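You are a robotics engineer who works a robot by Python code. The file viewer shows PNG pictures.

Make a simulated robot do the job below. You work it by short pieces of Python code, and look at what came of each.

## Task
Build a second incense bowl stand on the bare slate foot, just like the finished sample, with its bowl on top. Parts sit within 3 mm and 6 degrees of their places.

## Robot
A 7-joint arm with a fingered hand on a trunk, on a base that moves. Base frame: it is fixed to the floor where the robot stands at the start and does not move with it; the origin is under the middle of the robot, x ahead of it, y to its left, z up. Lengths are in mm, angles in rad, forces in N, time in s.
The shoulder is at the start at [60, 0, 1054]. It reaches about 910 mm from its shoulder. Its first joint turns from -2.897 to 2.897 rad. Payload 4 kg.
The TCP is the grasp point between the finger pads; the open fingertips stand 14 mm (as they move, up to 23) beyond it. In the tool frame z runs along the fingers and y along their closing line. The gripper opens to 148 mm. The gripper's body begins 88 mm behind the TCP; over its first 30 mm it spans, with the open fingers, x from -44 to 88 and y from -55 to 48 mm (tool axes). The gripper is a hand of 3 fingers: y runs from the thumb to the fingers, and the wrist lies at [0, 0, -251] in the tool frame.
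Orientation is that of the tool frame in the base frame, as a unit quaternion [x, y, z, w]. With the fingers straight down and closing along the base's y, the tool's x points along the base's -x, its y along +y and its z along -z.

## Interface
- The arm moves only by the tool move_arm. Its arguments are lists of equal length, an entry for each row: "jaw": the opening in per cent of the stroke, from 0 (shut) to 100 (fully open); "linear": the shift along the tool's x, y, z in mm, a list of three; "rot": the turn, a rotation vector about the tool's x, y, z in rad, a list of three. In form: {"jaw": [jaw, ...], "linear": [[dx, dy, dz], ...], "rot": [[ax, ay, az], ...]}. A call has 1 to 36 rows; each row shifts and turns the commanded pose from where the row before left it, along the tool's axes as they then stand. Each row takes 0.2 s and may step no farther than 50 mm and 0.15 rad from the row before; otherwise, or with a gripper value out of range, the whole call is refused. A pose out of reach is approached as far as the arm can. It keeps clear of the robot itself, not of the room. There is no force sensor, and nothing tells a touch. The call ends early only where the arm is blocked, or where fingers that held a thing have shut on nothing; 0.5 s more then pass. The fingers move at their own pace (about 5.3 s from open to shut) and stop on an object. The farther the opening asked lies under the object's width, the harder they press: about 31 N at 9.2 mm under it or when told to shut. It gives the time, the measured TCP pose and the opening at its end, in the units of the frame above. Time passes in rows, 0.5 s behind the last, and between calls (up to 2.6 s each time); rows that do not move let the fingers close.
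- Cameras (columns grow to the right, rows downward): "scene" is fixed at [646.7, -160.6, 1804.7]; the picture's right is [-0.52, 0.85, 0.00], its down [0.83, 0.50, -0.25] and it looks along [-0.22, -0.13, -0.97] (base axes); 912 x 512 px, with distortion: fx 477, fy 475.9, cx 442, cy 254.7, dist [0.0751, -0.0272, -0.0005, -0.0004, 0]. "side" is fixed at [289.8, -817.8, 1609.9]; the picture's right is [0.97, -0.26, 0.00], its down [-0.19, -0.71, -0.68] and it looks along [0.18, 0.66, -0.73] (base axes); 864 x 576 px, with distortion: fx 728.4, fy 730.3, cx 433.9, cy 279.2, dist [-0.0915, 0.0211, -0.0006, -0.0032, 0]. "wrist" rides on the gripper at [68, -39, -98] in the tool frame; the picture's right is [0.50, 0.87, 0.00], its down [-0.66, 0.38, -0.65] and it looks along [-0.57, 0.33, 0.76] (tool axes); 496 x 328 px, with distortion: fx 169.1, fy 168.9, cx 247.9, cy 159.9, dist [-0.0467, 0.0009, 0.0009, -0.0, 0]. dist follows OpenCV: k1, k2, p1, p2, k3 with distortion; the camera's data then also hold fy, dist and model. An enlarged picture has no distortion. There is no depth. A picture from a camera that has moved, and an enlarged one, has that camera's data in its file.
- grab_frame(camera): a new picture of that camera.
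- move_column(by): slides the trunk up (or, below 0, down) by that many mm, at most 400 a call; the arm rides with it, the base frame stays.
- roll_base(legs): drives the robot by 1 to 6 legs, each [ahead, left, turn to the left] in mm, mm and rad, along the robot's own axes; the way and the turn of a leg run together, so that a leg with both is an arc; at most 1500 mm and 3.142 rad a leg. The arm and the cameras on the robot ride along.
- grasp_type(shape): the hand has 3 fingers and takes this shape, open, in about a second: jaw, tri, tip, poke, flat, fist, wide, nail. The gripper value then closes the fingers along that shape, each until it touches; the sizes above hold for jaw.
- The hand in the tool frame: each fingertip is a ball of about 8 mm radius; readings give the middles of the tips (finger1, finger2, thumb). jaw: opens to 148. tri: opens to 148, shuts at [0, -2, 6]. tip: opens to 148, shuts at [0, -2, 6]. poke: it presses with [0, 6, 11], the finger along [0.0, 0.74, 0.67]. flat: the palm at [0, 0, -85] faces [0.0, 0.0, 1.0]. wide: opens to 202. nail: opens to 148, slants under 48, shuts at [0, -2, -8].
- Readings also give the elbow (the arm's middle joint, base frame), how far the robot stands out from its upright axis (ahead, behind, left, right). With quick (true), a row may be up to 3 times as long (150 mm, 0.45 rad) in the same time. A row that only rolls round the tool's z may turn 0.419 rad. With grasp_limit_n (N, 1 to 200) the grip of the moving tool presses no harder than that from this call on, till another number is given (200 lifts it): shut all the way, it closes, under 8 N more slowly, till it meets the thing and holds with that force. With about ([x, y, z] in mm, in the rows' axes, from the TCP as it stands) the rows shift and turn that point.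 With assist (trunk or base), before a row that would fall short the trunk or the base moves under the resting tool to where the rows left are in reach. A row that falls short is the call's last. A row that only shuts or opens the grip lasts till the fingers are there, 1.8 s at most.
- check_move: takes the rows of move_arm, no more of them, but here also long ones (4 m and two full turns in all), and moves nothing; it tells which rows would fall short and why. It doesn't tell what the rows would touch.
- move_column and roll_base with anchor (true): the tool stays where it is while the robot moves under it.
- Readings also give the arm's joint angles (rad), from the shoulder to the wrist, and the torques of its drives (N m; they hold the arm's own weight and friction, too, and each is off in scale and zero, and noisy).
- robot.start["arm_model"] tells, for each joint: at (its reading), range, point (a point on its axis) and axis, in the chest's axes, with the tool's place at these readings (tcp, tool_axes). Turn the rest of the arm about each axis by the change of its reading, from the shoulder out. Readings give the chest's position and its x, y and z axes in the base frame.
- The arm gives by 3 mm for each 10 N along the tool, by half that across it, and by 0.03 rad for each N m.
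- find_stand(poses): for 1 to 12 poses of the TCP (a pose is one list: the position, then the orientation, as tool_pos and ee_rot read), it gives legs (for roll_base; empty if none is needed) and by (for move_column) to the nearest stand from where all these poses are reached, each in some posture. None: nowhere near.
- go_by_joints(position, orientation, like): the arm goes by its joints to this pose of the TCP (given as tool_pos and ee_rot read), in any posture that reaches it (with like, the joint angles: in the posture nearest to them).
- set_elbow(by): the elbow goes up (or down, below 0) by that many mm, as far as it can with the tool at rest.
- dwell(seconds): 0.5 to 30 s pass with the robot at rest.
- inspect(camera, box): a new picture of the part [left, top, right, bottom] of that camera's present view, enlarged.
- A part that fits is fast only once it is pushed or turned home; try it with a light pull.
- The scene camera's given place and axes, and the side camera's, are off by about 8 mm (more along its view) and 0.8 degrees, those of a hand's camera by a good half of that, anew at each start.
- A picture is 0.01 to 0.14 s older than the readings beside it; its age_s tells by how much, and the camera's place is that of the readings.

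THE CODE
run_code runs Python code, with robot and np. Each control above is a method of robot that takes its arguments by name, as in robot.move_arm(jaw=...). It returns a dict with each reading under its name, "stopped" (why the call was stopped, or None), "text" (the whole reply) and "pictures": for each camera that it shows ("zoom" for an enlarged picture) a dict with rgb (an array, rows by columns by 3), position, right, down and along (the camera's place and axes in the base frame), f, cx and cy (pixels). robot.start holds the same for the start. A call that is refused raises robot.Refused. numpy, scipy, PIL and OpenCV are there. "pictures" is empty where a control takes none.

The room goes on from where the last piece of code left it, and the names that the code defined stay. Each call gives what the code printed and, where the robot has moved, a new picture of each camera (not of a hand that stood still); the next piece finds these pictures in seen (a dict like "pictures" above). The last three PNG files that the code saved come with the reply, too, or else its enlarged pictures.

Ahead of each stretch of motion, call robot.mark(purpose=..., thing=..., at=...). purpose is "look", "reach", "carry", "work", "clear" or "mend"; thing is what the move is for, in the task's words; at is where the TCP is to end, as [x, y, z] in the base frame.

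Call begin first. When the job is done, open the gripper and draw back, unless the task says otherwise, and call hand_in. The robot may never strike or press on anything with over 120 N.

Request:
begin()

```text
The code runs in /workdir/runs/start0.
clock: 0.0
tool_pos: [165.6, -276.2, 1172.5]
ee_rot: [-0.001, 1.0, 0.0, 0.0]
gripper_width: 147.7
shape: jaw
fingertips: [[70.6, 40.2, 5.8], [-71.5, 41.5, 6.3], [-0.3, -81.8, 5.6]]
joint angles: [0.337, -0.262, -0.681, 1.772, -0.164, 1.574, -2.573]
joint torques: [-0.29, -1.91, 1.56, -6.05, 0.04, 0.02, -0.01]
elbow: [-4.0, -4.5, 1386.7]
trunk travel left (down, up): [-489.0, 101.0]
robot x, y, heading: [0.1, 1.4, -0.002]
stands out: [261.0, 285.0, 324.0, 368.0]
chest position: [-0.0, -1.5, 1053.8]
chest axes: [[1.0, 0.0, 0.0001], [0.0, 1.0, 0.0], [-0.0001, 0.0, 1.0]]
at 0 s; pictures: scene, wrist, side
```

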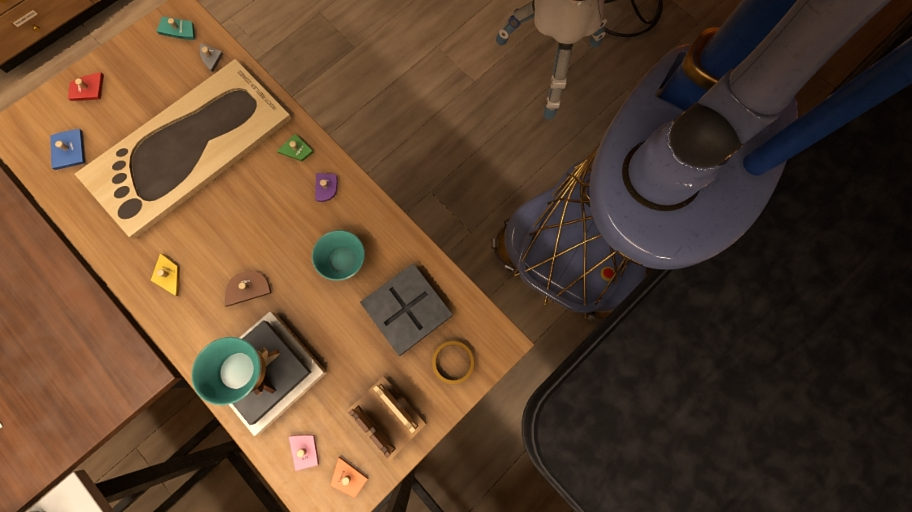

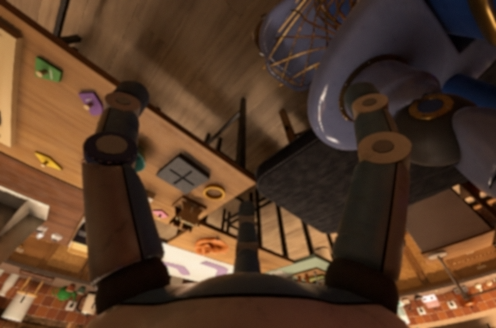

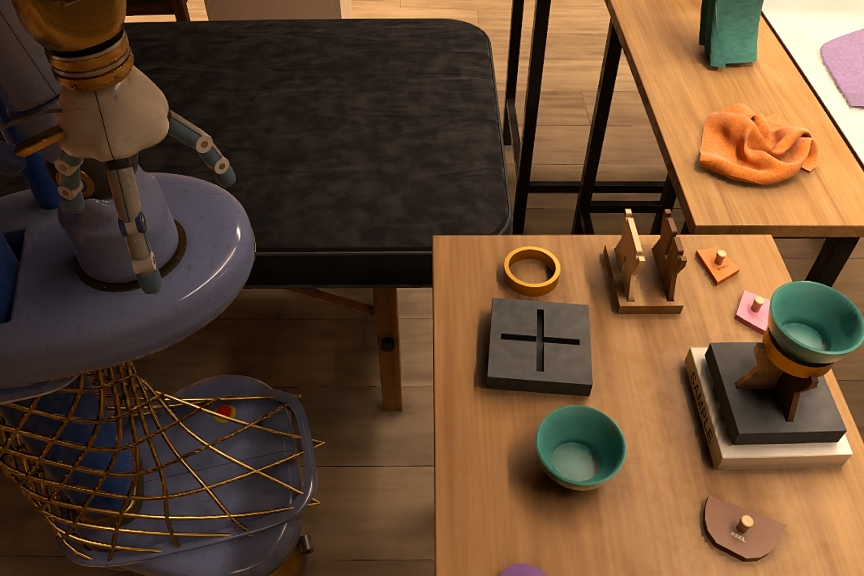

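```python
from PIL import Image
import json
print({k:v for k,v in robot.start.items() if k not in('pictures','text')})
def zoom(cam,box,name=None):
    r=robot.inspect(camera=cam,box=box)
    p=r['pictures']['zoom']
    if name: Image.fromarray(p['rgb']).save(name)
    return p
z1=zoom('side',[580,190,720,330],'z1.png')
z2=zoom('side',[670,265,864,480],'z2.png')
z3=zoom('scene',[180,300,340,445],'z3.png')
print({k:v for k,v in z1.items() if k!='rgb'}, z1['rgb'].shape)
print({k:v for k,v in robot.start['pictures']['side'].items() if k!='rgb'})
```

```text
{'stopped': None, 'clock': 0.0, 'tool_pos': [165.6, -276.2, 1172.5], 'ee_rot': [-0.001, 1.0, 0.0, 0.0], 'gripper_width': 147.7, 'shape': 'jaw', 'fingertips': [[70.6, 40.2, 5.8], [-71.5, 41.5, 6.3], [-0.3, -81.8, 5.6]], 'joint angles': [0.337, -0.262, -0.681, 1.772, -0.164, 1.574, -2.573], 'joint torques': [-0.29, -1.91, 1.56, -6.05, 0.04, 0.02, -0.01], 'elbow': [-4.0, -4.5, 1386.7], 'trunk travel left (down, up)': [-489.0, 101.0], 'robot x, y, heading': [0.1, 1.4, -0.002], 'stands out': [261.0, 285.0, 324.0, 368.0], 'chest position': [-0.0, -1.5, 1053.8], 'chest axes': [[1.0, 0.0, 0.0001], [0.0, 1.0, 0.0], [-0.0001, 0.0, 1.0]], 'arm_model': {'at': [0.33667, -0.26128, -0.68138, 1.77203, -0.16336, 1.57429, -2.57262], 'range': [[-2.86234, 2.86234], [-1.46608, 2.05949], [-2.56563, 2.56563], [0.03491, 2.56563], [-2.86234, 2.86234], [-2.00713, 2.00713], [-3.00197, 3.00197]], 'point': [[60.0, 0.0, -161.7], [60.1, 0.0, 0.2], [35.4, 8.6, 97.7], [-3.7, -2.1, 332.7], [47.0, -92.3, 369.1], [165.4, -277.6, 369.9], [165.5, -277.6, 299.9]], 'axis': [[-0.0001, 0.0, -1.0], [0.3304, 0.9439, 0.0], [-0.2438, 0.0853, 0.9661], [0.8309, 0.5321, 0.1627], [0.5388, -0.8424, 0.0035], [0.8424, 0.5388, 0.0001], [0.0001, 0.0, -1.0]], 'slides': [False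, False, False, False, False, False, False], 'tcp': [165.5, -277.6, 119.2], 'tool_axes': [[-1.0, -0.0001, -0.0001], [-0.0001, 1.0, 0.0], [0.0001, 0.0, -1.0]]}}
{'position': array([ 289.8, -817.8, 1609.9]), 'right': array([ 0.9652, -0.2615,  0.    ]), 'down': array([-0.1917, -0.7074, -0.6803]), 'along': array([ 0.1779,  0.6566, -0.7329]), 'f': 2951.6, 'cx': -457.0, 'cy': 366.7, 'age_s': 0.049} (576, 864, 3)
{'position': array([ 289.8, -817.8, 1609.9]), 'right': array([ 0.9652, -0.2615,  0.    ]), 'down': array([-0.1917, -0.7074, -0.6803]), 'along': array([ 0.1779,  0.6566, -0.7329]), 'f': 728.4, 'cx': 433.9, 'cy': 279.2, 'fy': 730.3, 'dist': array([-0.0915,  0.0211, -0.0006, -0.0032,  0.    ]), 'model': 'radial', 'age_s': 0.049}
at 0 s; pictures: z1.png, z2.png, z3.png
```

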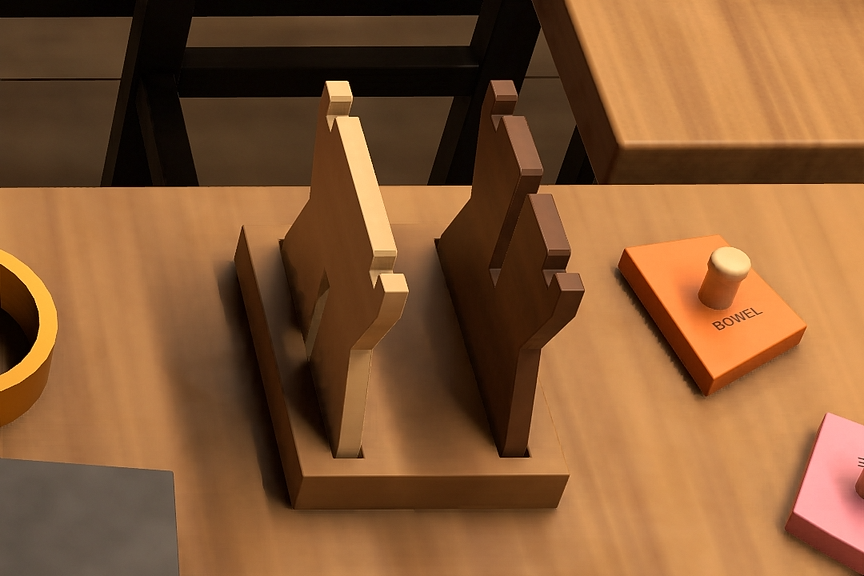

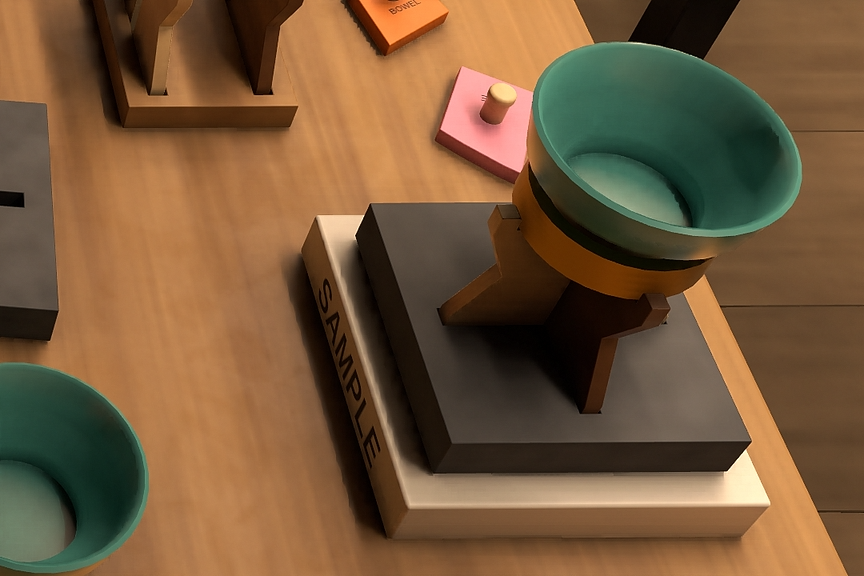

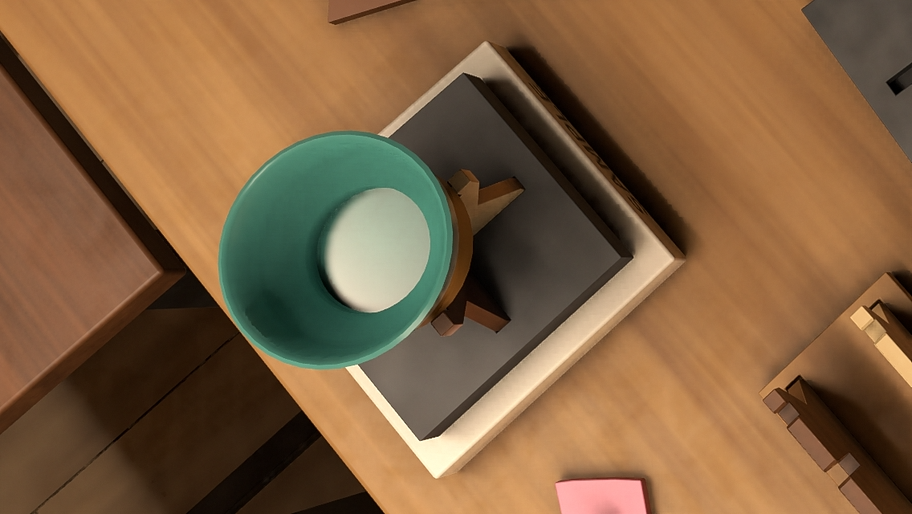

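```python
z4=zoom('scene',[335,365,445,470],'z4.png')
z5=zoom('scene',[350,255,490,395],'z5.png')
z6=zoom('side',[470,235,620,405],'z6.png')
```

```text
at 0 s; pictures: z4.png, z5.png, z6.png
```

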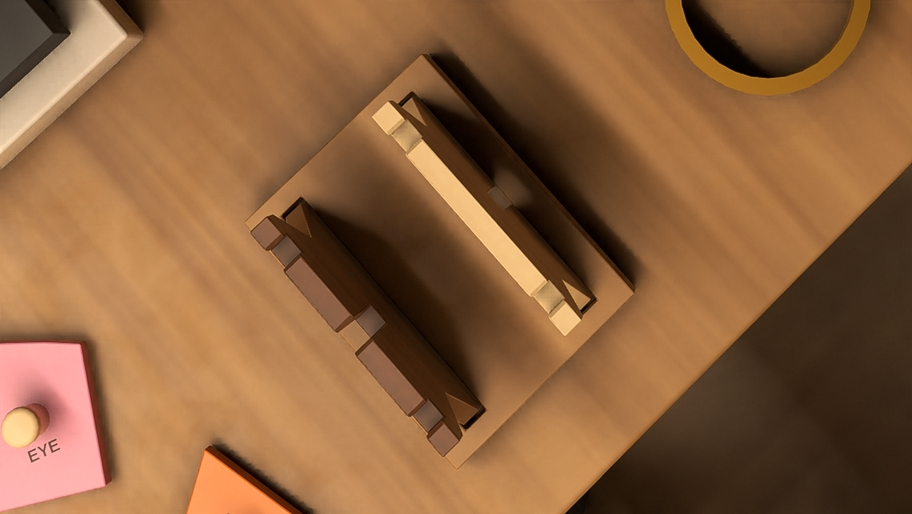

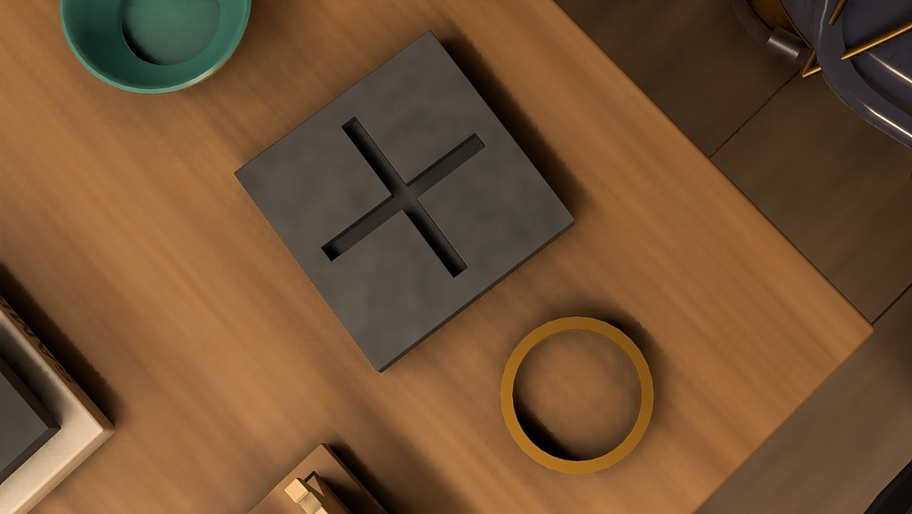

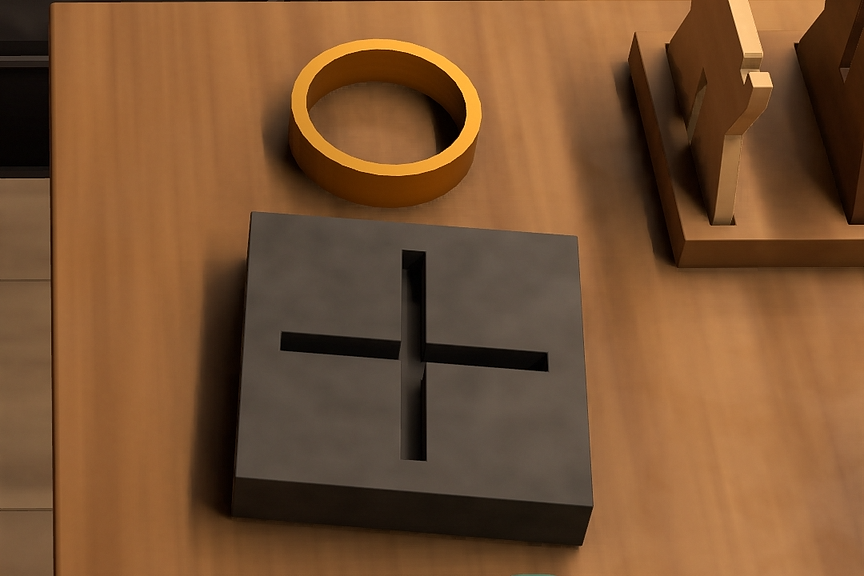

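```python
z7=zoom('side',[720,330,864,426],'z7.png')
z8=zoom('side',[510,398,654,494],'z8.png')
z9=zoom('scene',[262,213,414,298],'z9.png')
for z in (z4,z5,z6,z7,z8,z9): print(z['f'],z['cx'],z['cy'],z['rgb'].shape)
```

```text
2375.5 712.8 -546.8 (514, 912, 3)
1757.2 536.4 -1.3 (514, 912, 3)
2448.9 54.6 149.3 (576, 864, 3)
4003.0 -1601.9 -273.1 (576, 864, 3)
4221.8 -441.0 -689.9 (576, 864, 3)
2877.1 1077.5 252.0 (514, 912, 3)
at 0 s; pictures: z7.png, z8.png, z9.png
```

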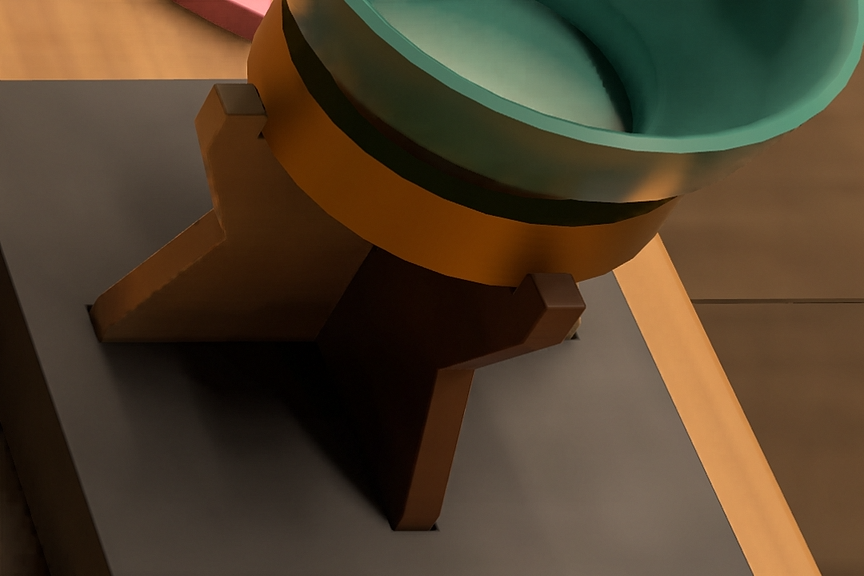

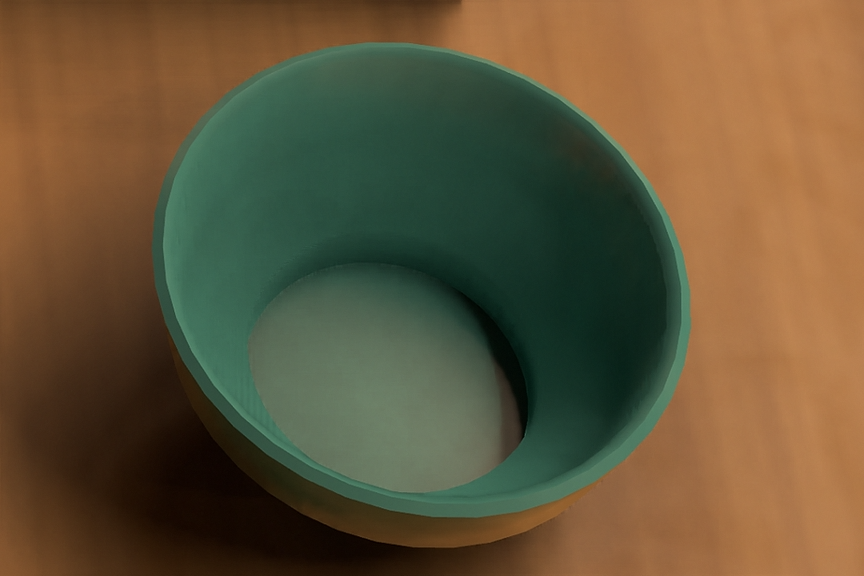

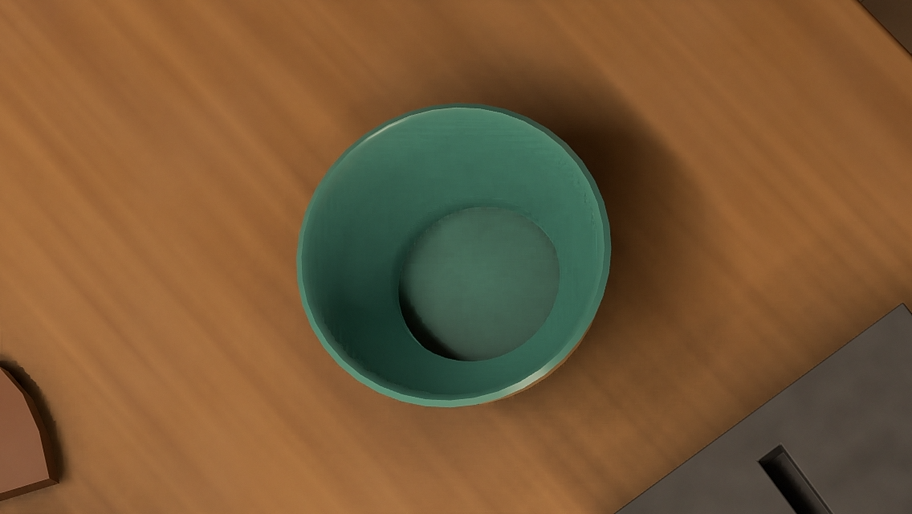

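```python
import cv2
from scipy.spatial.transform import Rotation as Rot
from scipy.optimize import least_squares
np.set_printoptions(precision=2,suppress=True,linewidth=160)
def ray(p,uv):
    u,v=uv
    if 'dist' in p:
        K=np.array([[p['f'],0,p['cx']],[0,p['fy'],p['cy']],[0,0,1]])
        x,y=cv2.undistortPoints(np.array([[[u,v]]],float),K,np.array(p['dist'],float))[0,0]
    else:
        x=(u-p['cx'])/p['f']; y=(v-p['cy'])/p['f']
    d=np.array(p['along'])+x*np.array(p['right'])+y*np.array(p['down'])
    return np.array(p['position'],float),d/np.linalg.norm(d)
def tri(*obs):
    A=np.zeros((3,3));b=np.zeros(3);rs=[]
    for p,uv in obs:
        o,d=ray(p,uv);M=np.eye(3)-np.outer(d,d);A+=M;b+=M@o;rs.append((o,M))
    X=np.linalg.solve(A,b)
    return X,np.array([np.linalg.norm(M@(X-o)) for o,M in rs])
pairs={'A':((z5,(431,31)),(z6,(236,477))),'B':((z5,(574,221)),(z6,(251,211))),'C':((z5,(380,371)),(z6,(578,236))),'D':((z5,(234,174)),(z6,(593,506))),
'table':((z5,(873,328)),(z6,(51,3))),
'rack--':((z4,(423,54)),(z1,(301,475))),'rack+-':((z4,(245,221)),(z1,(569,475))),'rack-+':((z4,(632,292)),(z1,(243,226))),
'sam-+':((z3,(630,257)),(z2,(370,203))),'sam--':((z3,(464,73)),(z2,(451,443))),
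'light_top_-y':((z4,(387,117)),(z1,(394,283))),'light_top_+y':((z4,(565,319)),(z1,(338,88))),
'dark_top_-y':((z4,(265,233)),(z1,(569,282))),'dark_top_+y':((z4,(443,440)),(z1,(503,88))),
}
for k,v in pairs.items(): print(k,*tri(*v))
```

```text
A [ 487.15 -329.11  870.84] [3.89 3.89]
B [ 534.33 -208.11  871.31] [2.49 2.49]
C [ 654.64 -254.7   871.61] [3.63 3.63]
D [ 607.96 -376.68  872.49] [3.18 3.18]
table [496.19 -41.9  843.08] [2.15 2.15]
rack-- [ 700.37 -261.02  862.55] [2.58 2.58]
rack+- [ 786.46 -284.97  863.05] [2.45 2.45]
rack-+ [ 731.75 -146.42  862.43] [2.1 2.1]
sam-+ [ 762.4  -375.24  900.94] [4.57 4.57]
sam-- [ 728.91 -502.89  903.85] [2.78 2.78]
light_top_-y [ 720.78 -252.06  939.75] [2.71 2.71]
light_top_+y [ 744.45 -162.8   940.09] [2.27 2.27]
dark_top_-y [ 774.79 -266.69  940.03] [2.34 2.34]
dark_top_+y [ 798.67 -177.43  939.93] [2.13 2.13]
at 0 s; pictures: none, as the robot has not moved
```

```python
h1=zoom('side',[10,100,280,300],'h1.png')
h2=zoom('scene',[470,0,640,130],'h2.png')
h3=zoom('wrist',[0,0,496,328],'h3.png')
for z in (h1,h2,h3): print({k:v for k,v in z.items() if k!='rgb'},z['rgb'].shape)
```

```text
{'position': array([ 289.8, -817.8, 1609.9]), 'right': array([ 0.97, -0.26,  0.  ]), 'down': array([-0.19, -0.71, -0.68]), 'along': array([ 0.18,  0.66, -0.73]), 'f': 2039.8, 'cx': 1258.9, 'cy': 515.7, 'age_s': 0.049} (576, 864, 3)
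{'position': array([ 646.7, -160.6, 1804.7]), 'right': array([-0.52,  0.85,  0.  ]), 'down': array([ 0.83,  0.5 , -0.25]), 'along': array([-0.22, -0.13, -0.97]), 'f': 1924.1, 'cx': 7.1, 'cy': 1009.8, 'age_s': 0.071} (514, 912, 3)
{'position': array([  96.8, -318.1, 1270.1]), 'right': array([-0.5 ,  0.87,  0.  ]), 'down': array([0.66, 0.38, 0.65]), 'along': array([ 0.57,  0.33, -0.76]), 'f': 132.0, 'cx': 247.7, 'cy': 158.7, 'age_s': 0.03} (324, 496, 3)
at 0 s; pictures: h1.png, h2.png, h3.png
```

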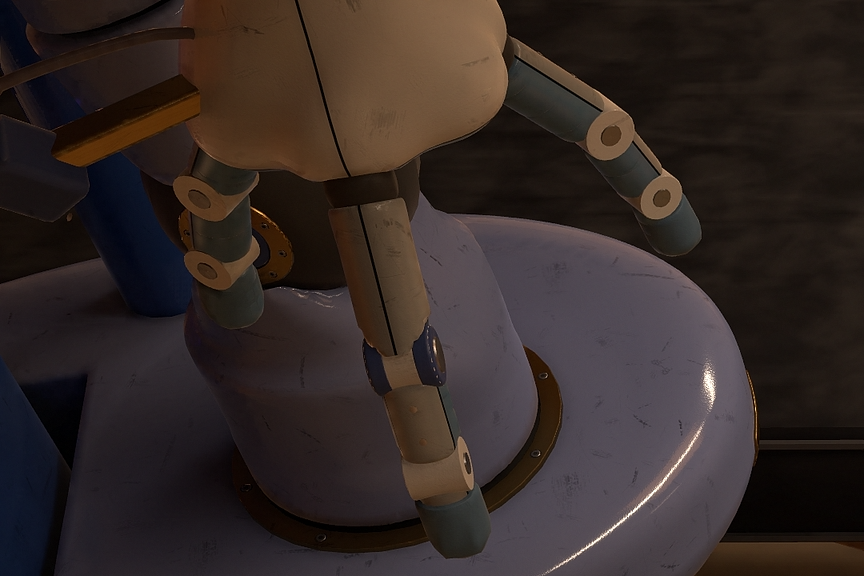

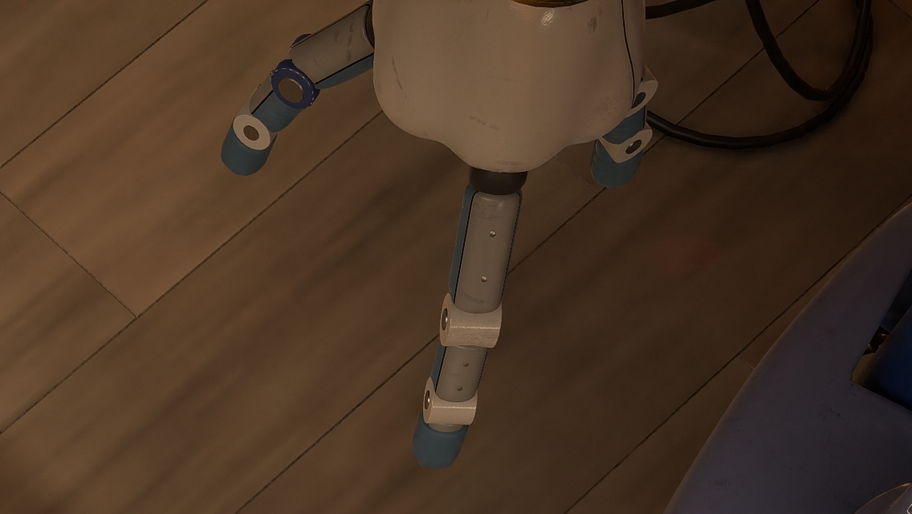

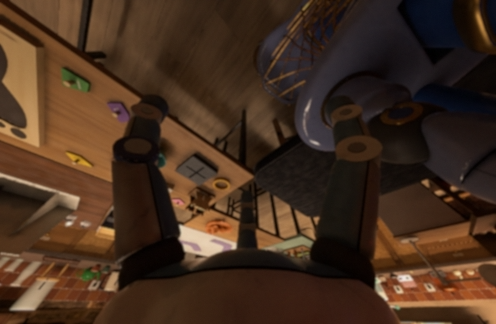

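```python
h4=zoom('side',[140,100,284,196],'h4.png')
h5=zoom('side',[70,205,214,301],'h5.png')
h6=zoom('side',[10,140,154,236],'h6.png')
```

```text
at 0 s; pictures: h4.png, h5.png, h6.png
```

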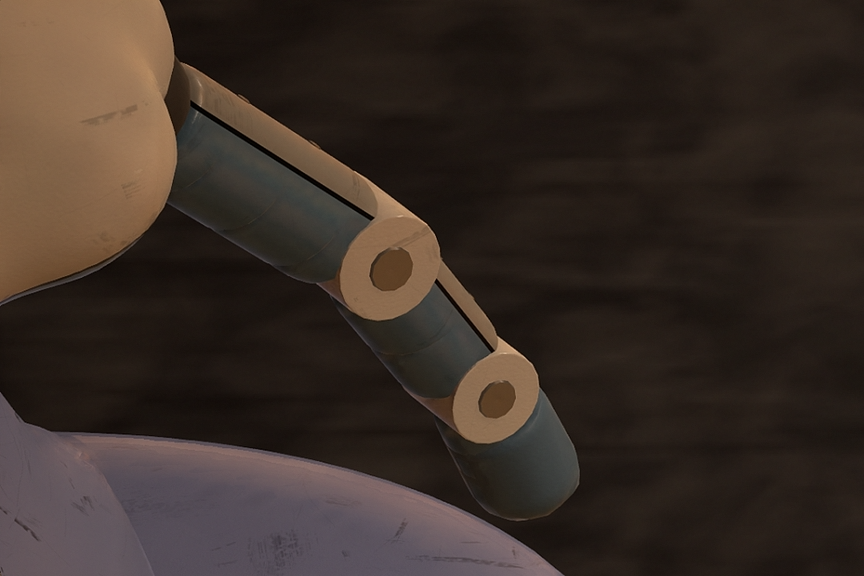

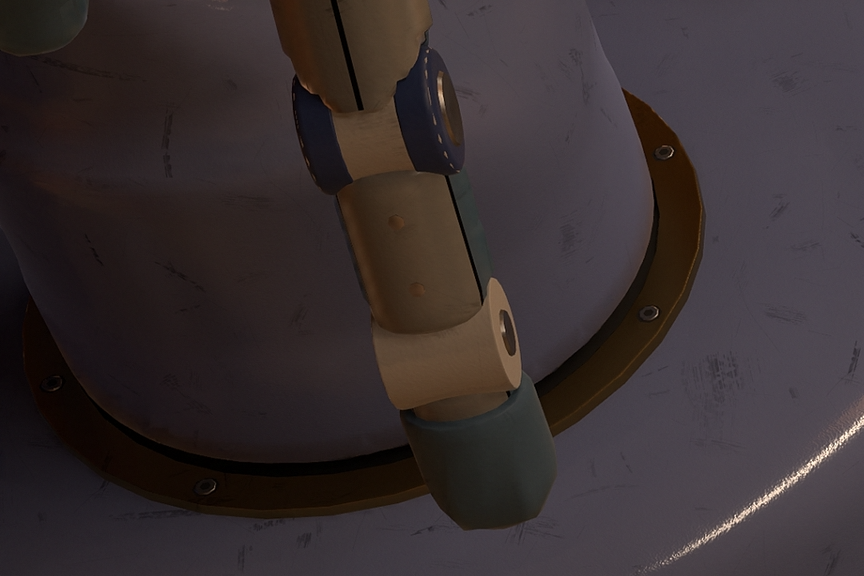

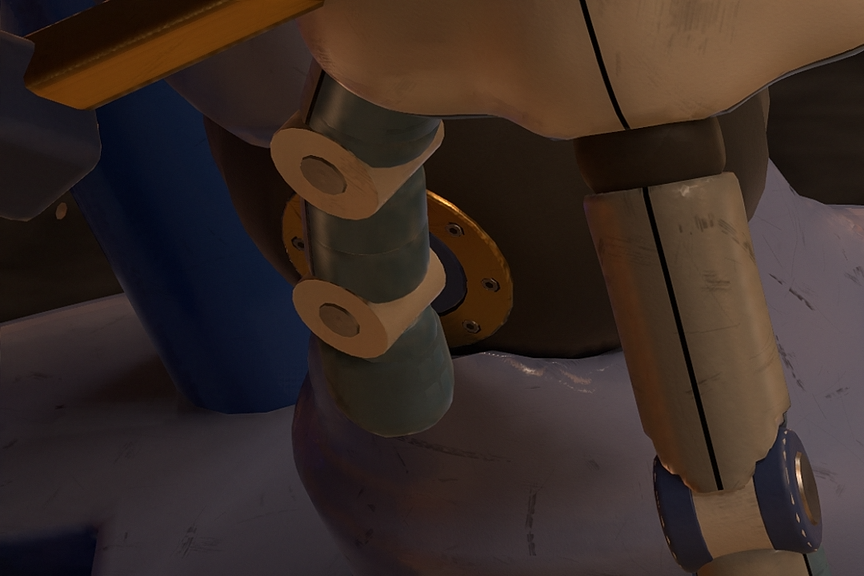

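```python
h7=zoom('wrist',[50,70,200,170],'h7.png')
h8=zoom('wrist',[300,70,450,170],'h8.png')
h9=zoom('scene',[478,0,630,85],'h9.png')
```

```text
at 0 s; pictures: h7.png, h8.png, h9.png
```

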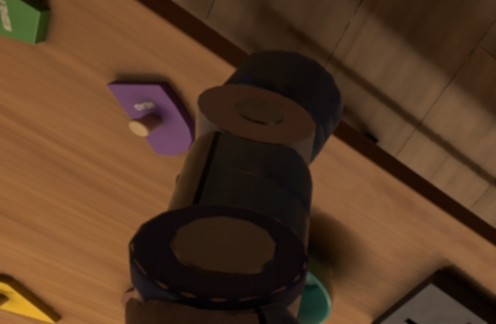

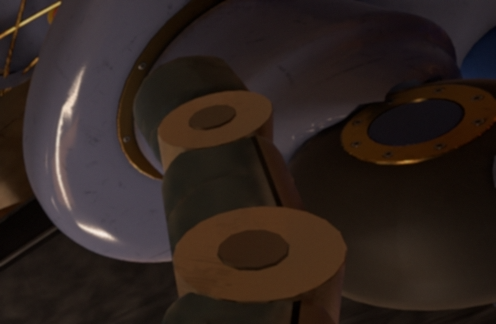

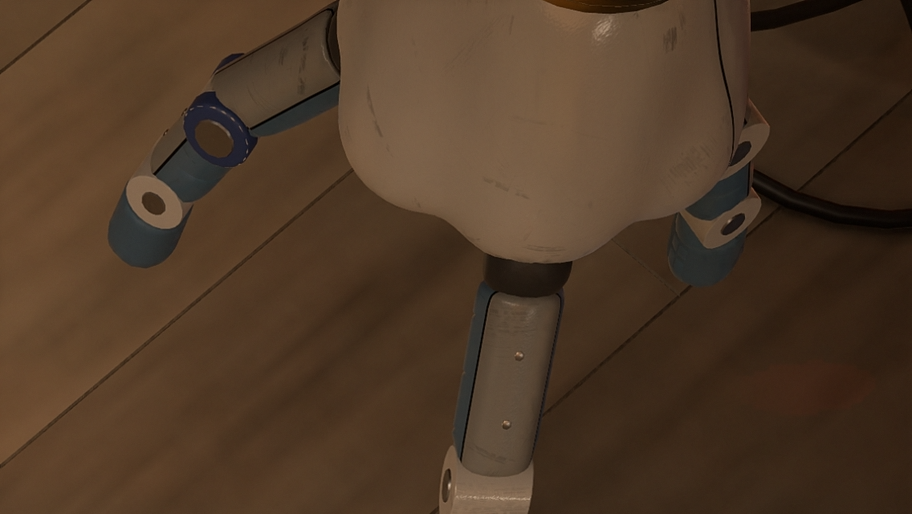

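```python
s1=zoom('scene',[322,262,492,357],'s1.png')
s2=zoom('side',[462,294,618,398],'s2.png')
s3=zoom('scene',[312,374,464,459],'s3.png')
```

```text
at 0 s; pictures: s1.png, s2.png, s3.png
```

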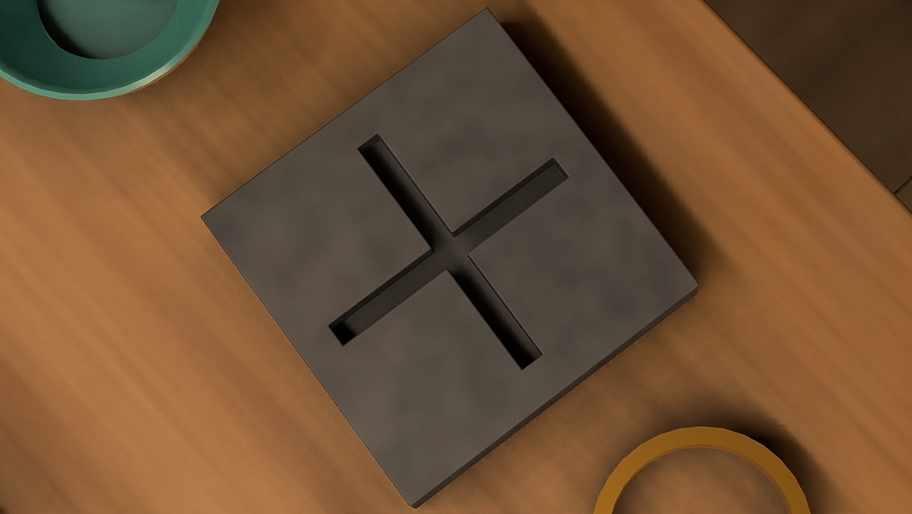

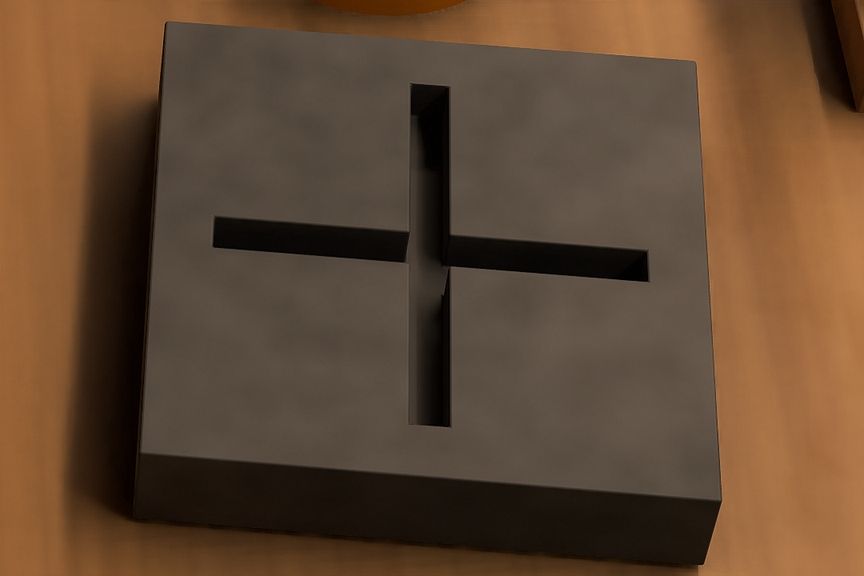

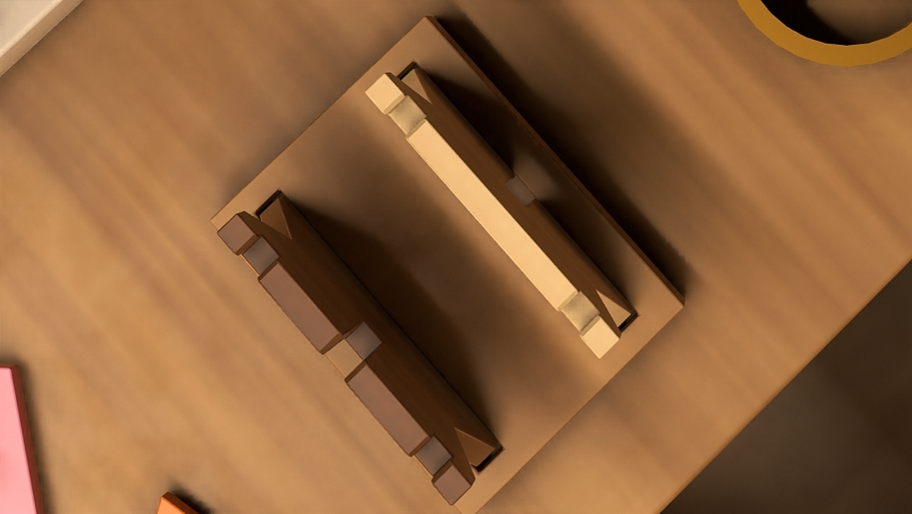

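```python
s4=zoom('side',[562,205,730,317],'s4.png')
s5=zoom('side',[425,222,569,318],'s5.png')
s6=zoom('scene',[395,315,547,400],'s6.png')
```

```text
at 0 s; pictures: s4.png, s5.png, s6.png
```

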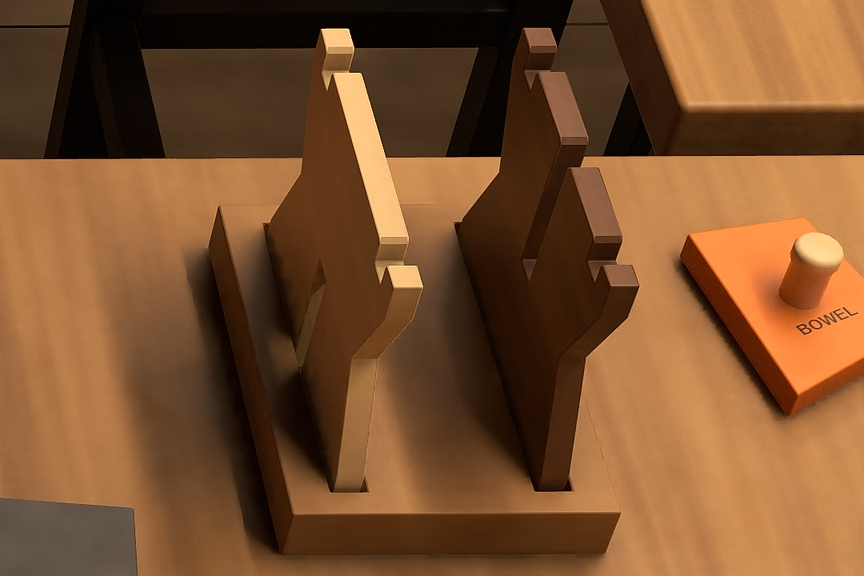

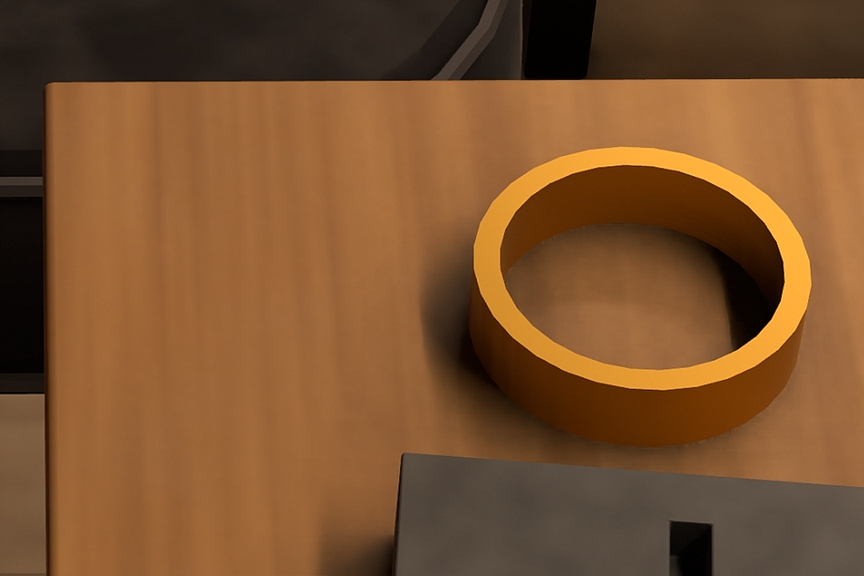

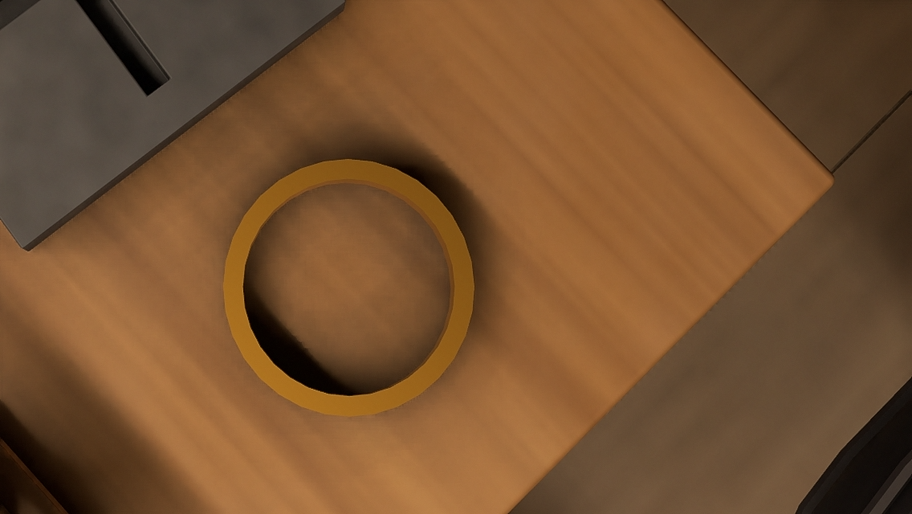

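```python
from PIL import ImageDraw
def crop(p,box,s=6,gamma=0.7,pts=None,lines=None,step=10):
    a=p['rgb'] if isinstance(p,dict) else p
    a=(255*(a/255.)**gamma).astype(np.uint8)
    l,t,r,b=box
    im=Image.fromarray(a).crop(box).resize(((r-l)*s,(b-t)*s),Image.BICUBIC)
    d=ImageDraw.Draw(im)
    for x in range((l//step+1)*step,r,step):
        X=(x-l+0.5)*s; d.line([(X,0),(X,6)],fill='yellow'); d.text((X-8,7),str(x),fill='yellow')
        for y in range((t//step+1)*step,b,step):
            Y=(y-t+0.5)*s; d.point([(X,Y)],fill='cyan')
    for y in range((t//step+1)*step,b,step):
        Y=(y-t+0.5)*s; d.line([(0,Y),(6,Y)],fill='yellow'); d.text((8,Y-5),str(y),fill='yellow')
    T=lambda q:((q[0]-l+0.5)*s,(q[1]-t+0.5)*s)
    for q in (pts if pts is not None else []):
        X,Y=T(q); d.ellipse([X-2,Y-2,X+2,Y+2],outline='red')
    for L in (lines or []):
        d.line([T(q) for q in L],fill=(0,255,0),width=1)
    return im
def montage(ims,name,cols=2):
    w=max(i.size[0] for i in ims);h=max(i.size[1] for i in ims)
    rows=(len(ims)+cols-1)//cols
    M=Image.new('RGB',(w*cols,h*rows))
    for k,i in enumerate(ims): M.paste(i,((k%cols)*w,(k//cols)*h))
    M.save(name)
montage([crop(s3,(355,55,445,145),5),crop(s3,(552,278,642,368),5),crop(s3,(208,188,298,288),5),crop(s3,(402,420,505,510),5)],'m1.png')
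montage([crop(s4,(295,18,385,108),5),crop(s4,(350,228,440,328),5),crop(s4,(495,18,585,108),5),crop(s4,(565,228,655,328),5)],'m2.png')
```

```text
at 0 s; pictures: m1.png, m2.png
```

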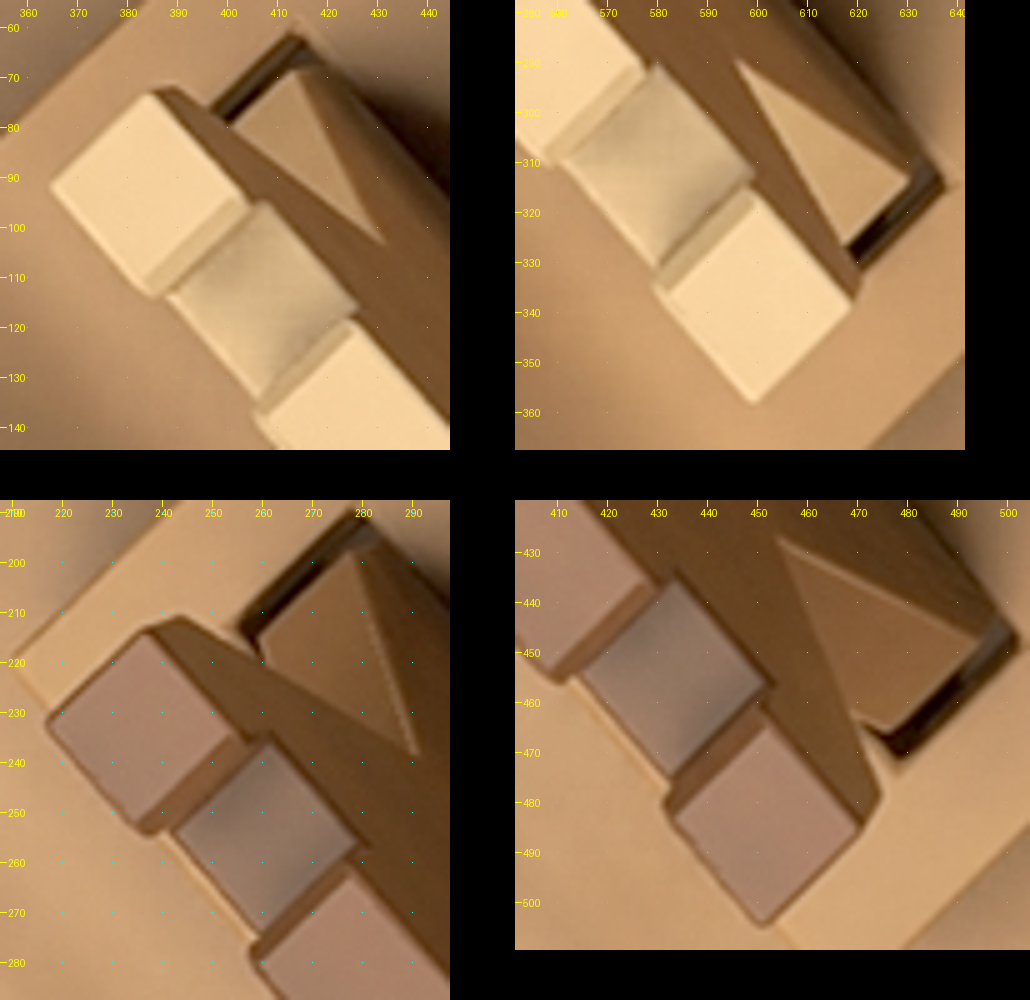

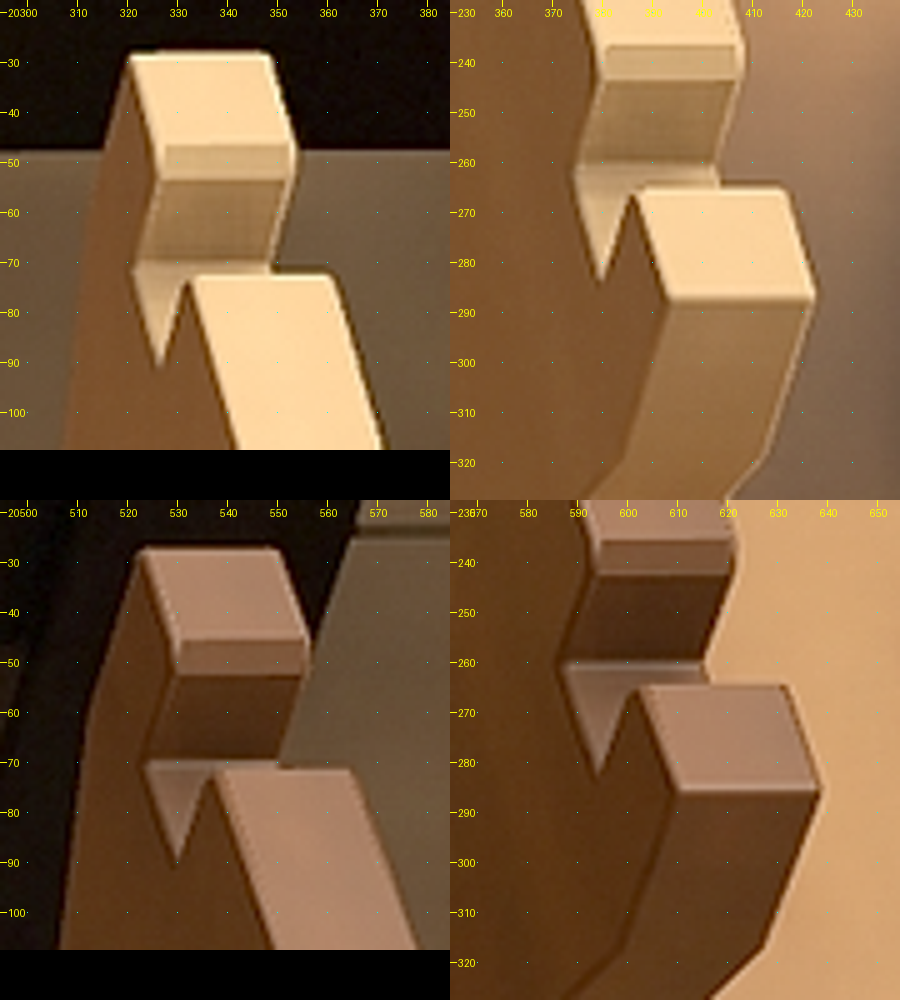

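```python
st0=robot.start
def camname(p):
    o=np.array(p['position'])
    if np.linalg.norm(o-[646.7,-160.6,1804.7])<1: return 'scene'
    if np.linalg.norm(o-[289.8,-817.8,1609.9])<1: return 'side'
    return 'wrist'
def camT(p,P):
    c=P[camname(p)]
    R0=np.array([p['right'],p['down'],p['along']],float).T
    U,_,Vt=np.linalg.svd(R0);R0=U@Vt
    return np.array(p['position'],float)+R0@c[:3], R0@Rot.from_rotvec(np.radians(c[3:])).as_matrix()
def proj(p,X,P):
    o,R=camT(p,P); Y=(np.atleast_2d(X)-o)@R
    x=Y[:,0]/Y[:,2];y=Y[:,1]/Y[:,2]
    if 'dist' in p:
        k1,k2,p1,p2,k3=p['dist'];r2=x*x+y*y;g=1+k1*r2+k2*r2*r2
        x,y=x*g+2*p1*x*y+p2*(r2+2*x*x),y*g+p1*(r2+2*y*y)+2*p2*x*y
    return np.c_[p['cx']+p['f']*x,p['cy']+p.get('fy',p['f'])*y]
def cal(p,P_=None):
    o,R=camT(p,P_ or P);q=dict(p);q.update(position=o,right=R[:,0],down=R[:,1],along=R[:,2]);return q
def Rz(d): return Rot.from_euler('z',d,degrees=True).as_matrix()
def loc(pose,X): return np.array(pose[:3])+np.atleast_2d(X)@Rz(pose[3]).T
def pin(st,i,p,P):
    R=Rot.from_quat(st['ee_rot']).as_matrix();T=np.array(st['tool_pos'])
    a=np.radians([30,150,270][i]);er=np.array([np.cos(a),np.sin(a),0]);el=np.array([-er[1],er[0],0])
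    t=np.array(st['fingertips'][i]);s=np.sign((np.array(p['position'])-(T+R@t))@(R@el))
    w,h,dr=P['pin']
    return T+R@(t+s*w*el+dr*er-[0,0,h])
P=dict(scene=np.zeros(6),side=np.zeros(6),wrist=np.zeros(6),table=np.array([844.]),
 slate=np.array([571,-292,871.5,-21.3]),sdim=np.array([65,52,52,4.5]),
 rack=np.array([759,-215,862.5,-15]),rdim=np.array([45,60.]),
 light=np.array([732.6,-207.4,940,-15]),dark=np.array([786.7,-222,940,-15]),pdim=np.array([4,50.]),
 pin=np.array([10,18,0.]),sam=np.array([808,-455,902,-15.]))
prior=dict(scene=(np.zeros(6),np.array([5,5,9,.5,.5,.5])),side=(np.zeros(6),np.array([5,5,9,.5,.5,.5])),wrist=(np.zeros(6),np.array([3,3,4,.3,.3,.3])),pin=(np.array([10,18,0.]),np.array([3,3,1.5])))
OBS=[]
def add(p,fn,uv,s=1.0): OBS.append((p,fn,np.array(uv,float).reshape(-1,2),s))
def slate_pts(P):
    a,Lx,Ly,w=P['sdim']
    return loc(P['slate'],[[-a,-a,0],[-a,a,0],[a,a,0],[a,-a,0],[-Lx,w,0],[-Lx,-w,0],[-w,Ly,0],[w,Ly,0],[Lx,w,0],[Lx,-w,0],[w,-Ly,0],[-w,-Ly,0]])
add(s1,slate_pts,[(487,7.5),(698,285),(413,506.5),(201,217),(379,134),(357.5,149.5),(553.5,157),(569,177.5),(543,354),(521.5,370),(343,346.5),(328,326)])
add(s2,slate_pts,[(140,452),(165,21),(696,61),(722,500),(214.5,216),(213,247),(410.5,83.5),(449.5,86),(648.5,250.5),(649.5,282),(451,427),(409,424)])
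add(s2,lambda P:loc(P['slate'],[[-P['sdim'][0],-P['sdim'][0],P['table'][0]-P['slate'][2]],[P['sdim'][0],-P['sdim'][0],P['table'][0]-P['slate'][2]]]),[(134,517),(704,564)],1.5)
def rack_pts(P):
    a,b=P['rdim'];h=P['table'][0]-P['rack'][2]
    return loc(P['rack'],[[-a,-b,0],[a,-b,0],[-a,b,0],[-a,-b,h],[a,-b,h]])
add(s3,lambda P:rack_pts(P)[:3],[(427,16),(210.5,220),(682,306)])
add(s4,rack_pts,[(291,514),(621,513),(219,205),(282,554),(605,553)])
def ptop(n):
    return lambda P:loc(P[n],np.array([[-1,-1,0],[1,-1,0],[-1,1,0],[1,1,0]])*[P['pdim'][0],P['pdim'][1],0])
add(s3,ptop('light'),[(384.7,72.3),(364.2,91.8),(619.7,338.8),(599,358.8)],.7)
add(s4,ptop('light'),[(393,288),(423,287.5),(320.2,27.8),(348.2,27.6)],.7)
add(s3,ptop('dark'),[(236.8,212.7),(216.2,232.3),(471.5,485.5),(451,505.5)],.7)
add(s4,ptop('dark'),[(609.5,286.3),(639,286),(522.2,27),(550.3,26.8)],.7)
add(z3,lambda P:loc(P['sam'],np.array([[-1,-1,0],[-1,1,0],[1,1,0]])*P['sdim'][0]),[(464,73),(629,258),(420,440)],1.5)
add(z2,lambda P:loc(P['sam'],np.array([[-1,-1,0],[-1,1,0],[1,-1,0]])*P['sdim'][0]),[(451,443),(370,203),(752,442)],1.5)
def addpin(p,st,i,uv,s=2.): add(p,lambda P:pin(st,i,p,P),uv,s)
addpin(h4,st0,1,(497.5,399.5),4);addpin(h6,st0,0,(338,320),4);addpin(h5,st0,2,(508,333),4)
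addpin(h9,st0,2,(153.5,203.5),2.5);addpin(h9,st0,0,(734,225),2.5);addpin(h2,st0,1,(427,403),2)
addpin(h7,st0,2,(259,110),5);addpin(h8,st0,0,(212,117),5)
EXTRA=[lambda P:[(P['light'][2]-P['dark'][2])/0.1]]
def solve(verbose=True):
    global P
    keys=list(P);sz=np.cumsum([0]+[len(P[k]) for k in keys])
    un=lambda x:{k:x[sz[i]:sz[i+1]] for i,k in enumerate(keys)}
    def res(x):
        Q=un(x);r=[((proj(p,fn(Q),Q)-uv)/s).ravel() for p,fn,uv,s in OBS]
        r+=[(Q[k]-m)/s for k,(m,s) in prior.items()]+[np.ravel(e(Q)) for e in EXTRA]
        return np.concatenate(r)
    S=least_squares(res,np.concatenate([P[k] for k in keys]).astype(float))
    P=un(S.x);sd=un(np.sqrt(np.diag(np.linalg.pinv(S.jac.T@S.jac))))
    if verbose:
        for k in keys: print(k,P[k],'+-',sd[k])
        print('cost',S.cost,[round(float(np.abs(proj(p,fn(P),P)-uv).max()),1) for p,fn,uv,s in OBS])
solve()
```

```text
scene [143.    53.37  94.11   8.97 -15.05   6.03] +- [1.89 3.09 4.79 0.19 0.14 0.17]
side [ 15.67 -35.35  11.85  -1.36  -1.14  -3.73] +- [2.49 1.9  4.64 0.09 0.14 0.14]
wrist [ 1.98  4.73  5.43 -0.08  0.11 -0.18] +- [0.83 1.52 1.77 0.3  0.29 0.26]
table [996.95] +- [3.03]
slate [ 533.65 -364.27 1011.34  -12.62] +- [2.74 1.36 2.94 0.18]
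sdim [53.44 31.99 29.83  2.89] +- [0.4  0.26 0.24 0.07]
rack [ 683.24 -297.85 1013.56  -13.49] +- [3.87 1.62 2.96 0.2 ]
rdim [36.16 48.7 ] +- [0.29 0.38]
light [ 664.96 -278.12 1062.98  -12.8 ] +- [3.69 1.54 2.69 0.19]
dark [ 708.44 -290.2  1064.71  -12.23] +- [4.02 1.67 2.69 0.19]
pdim [ 3.15 41.78] +- [0.05 0.31]
pin [ 7.93 24.5  -8.73] +- [0.34 2.15 0.58]
sam [ 724.41 -494.55 1064.29  -12.53] +- [4.17 2.41 2.77 0.27]
cost 118840.78929583573 [164.3, 58.4, 28.0, 25.3, 23.7, 8.9, 8.8, 7.8, 9.5, 17.7, 12.5, 43.1, 45.6, 74.5, 112.6, 38.5, 7.6, 5.1, 3.0]
at 0 s; pictures: none, as the robot has not moved
```

```python
OBS[0]=(s1,slate_pts,np.array([(487,7.5),(698,285),(413,506.5),(201,217),(569,177.5),(553.5,157),(543,354),(521.5,370),(343,346.5),(328,326),(357.5,149.5),(379,134)]),1.)
P=dict(scene=np.zeros(6),side=np.zeros(6),wrist=np.zeros(6),table=np.array([844.]),
 slate=np.array([571,-292,871.5,-21.3]),sdim=np.array([65,52,52,4.5]),
 rack=np.array([759,-215,862.5,-15]),rdim=np.array([45,60.]),
 light=np.array([732.6,-207.4,940,-15]),dark=np.array([786.7,-222,940,-15]),pdim=np.array([4,50.]),
 pin=np.array([10,18,0.]),sam=np.array([808,-455,902,-15.]))
solve()
```

```text
scene [-7.02 -2.72 -4.1  -0.39 -0.13 -0.79] +- [2.41 3.21 5.2  0.21 0.15 0.17]
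side [ 2.15 -3.3  -6.49 -0.23 -0.04 -0.34] +- [2.44 1.98 4.62 0.08 0.14 0.13]
wrist [ 2.   -0.07  2.26 -0.01  0.11 -0.17] +- [0.9  1.54 1.79 0.3  0.29 0.26]
table [845.47] +- [3.91]
slate [ 576.66 -295.03  871.88  -20.51] +- [3.06 1.56 3.71 0.17]
sdim [65.29 51.25 51.01  4.75] +- [0.49 0.39 0.39 0.08]
rack [ 765.66 -215.5   862.06  -14.58] +- [4.5  2.14 3.83 0.19]
rdim [45.1  60.06] +- [0.36 0.48]
light [ 738.14 -207.98  940.75  -14.4 ] +- [4.2  1.97 3.3  0.18]
dark [ 792.81 -221.98  940.78  -14.4 ] +- [4.62 2.08 3.3  0.18]
pdim [ 3.9  50.31] +- [0.06 0.38]
pin [ 8.37 16.98 -2.69] +- [0.36 2.16 0.6 ]
sam [ 817.89 -457.02  902.19  -14.45] +- [4.84 2.43 3.63 0.26]
cost 38.09313497545479 [2.5, 1.1, 2.5, 0.9, 1.3, 0.4, 0.7, 0.5, 0.4, 6.4, 1.4, 3.7, 3.0, 2.4, 2.2, 2.1, 0.9, 3.9, 4.0]
at 0 s; pictures: none, as the robot has not moved
```

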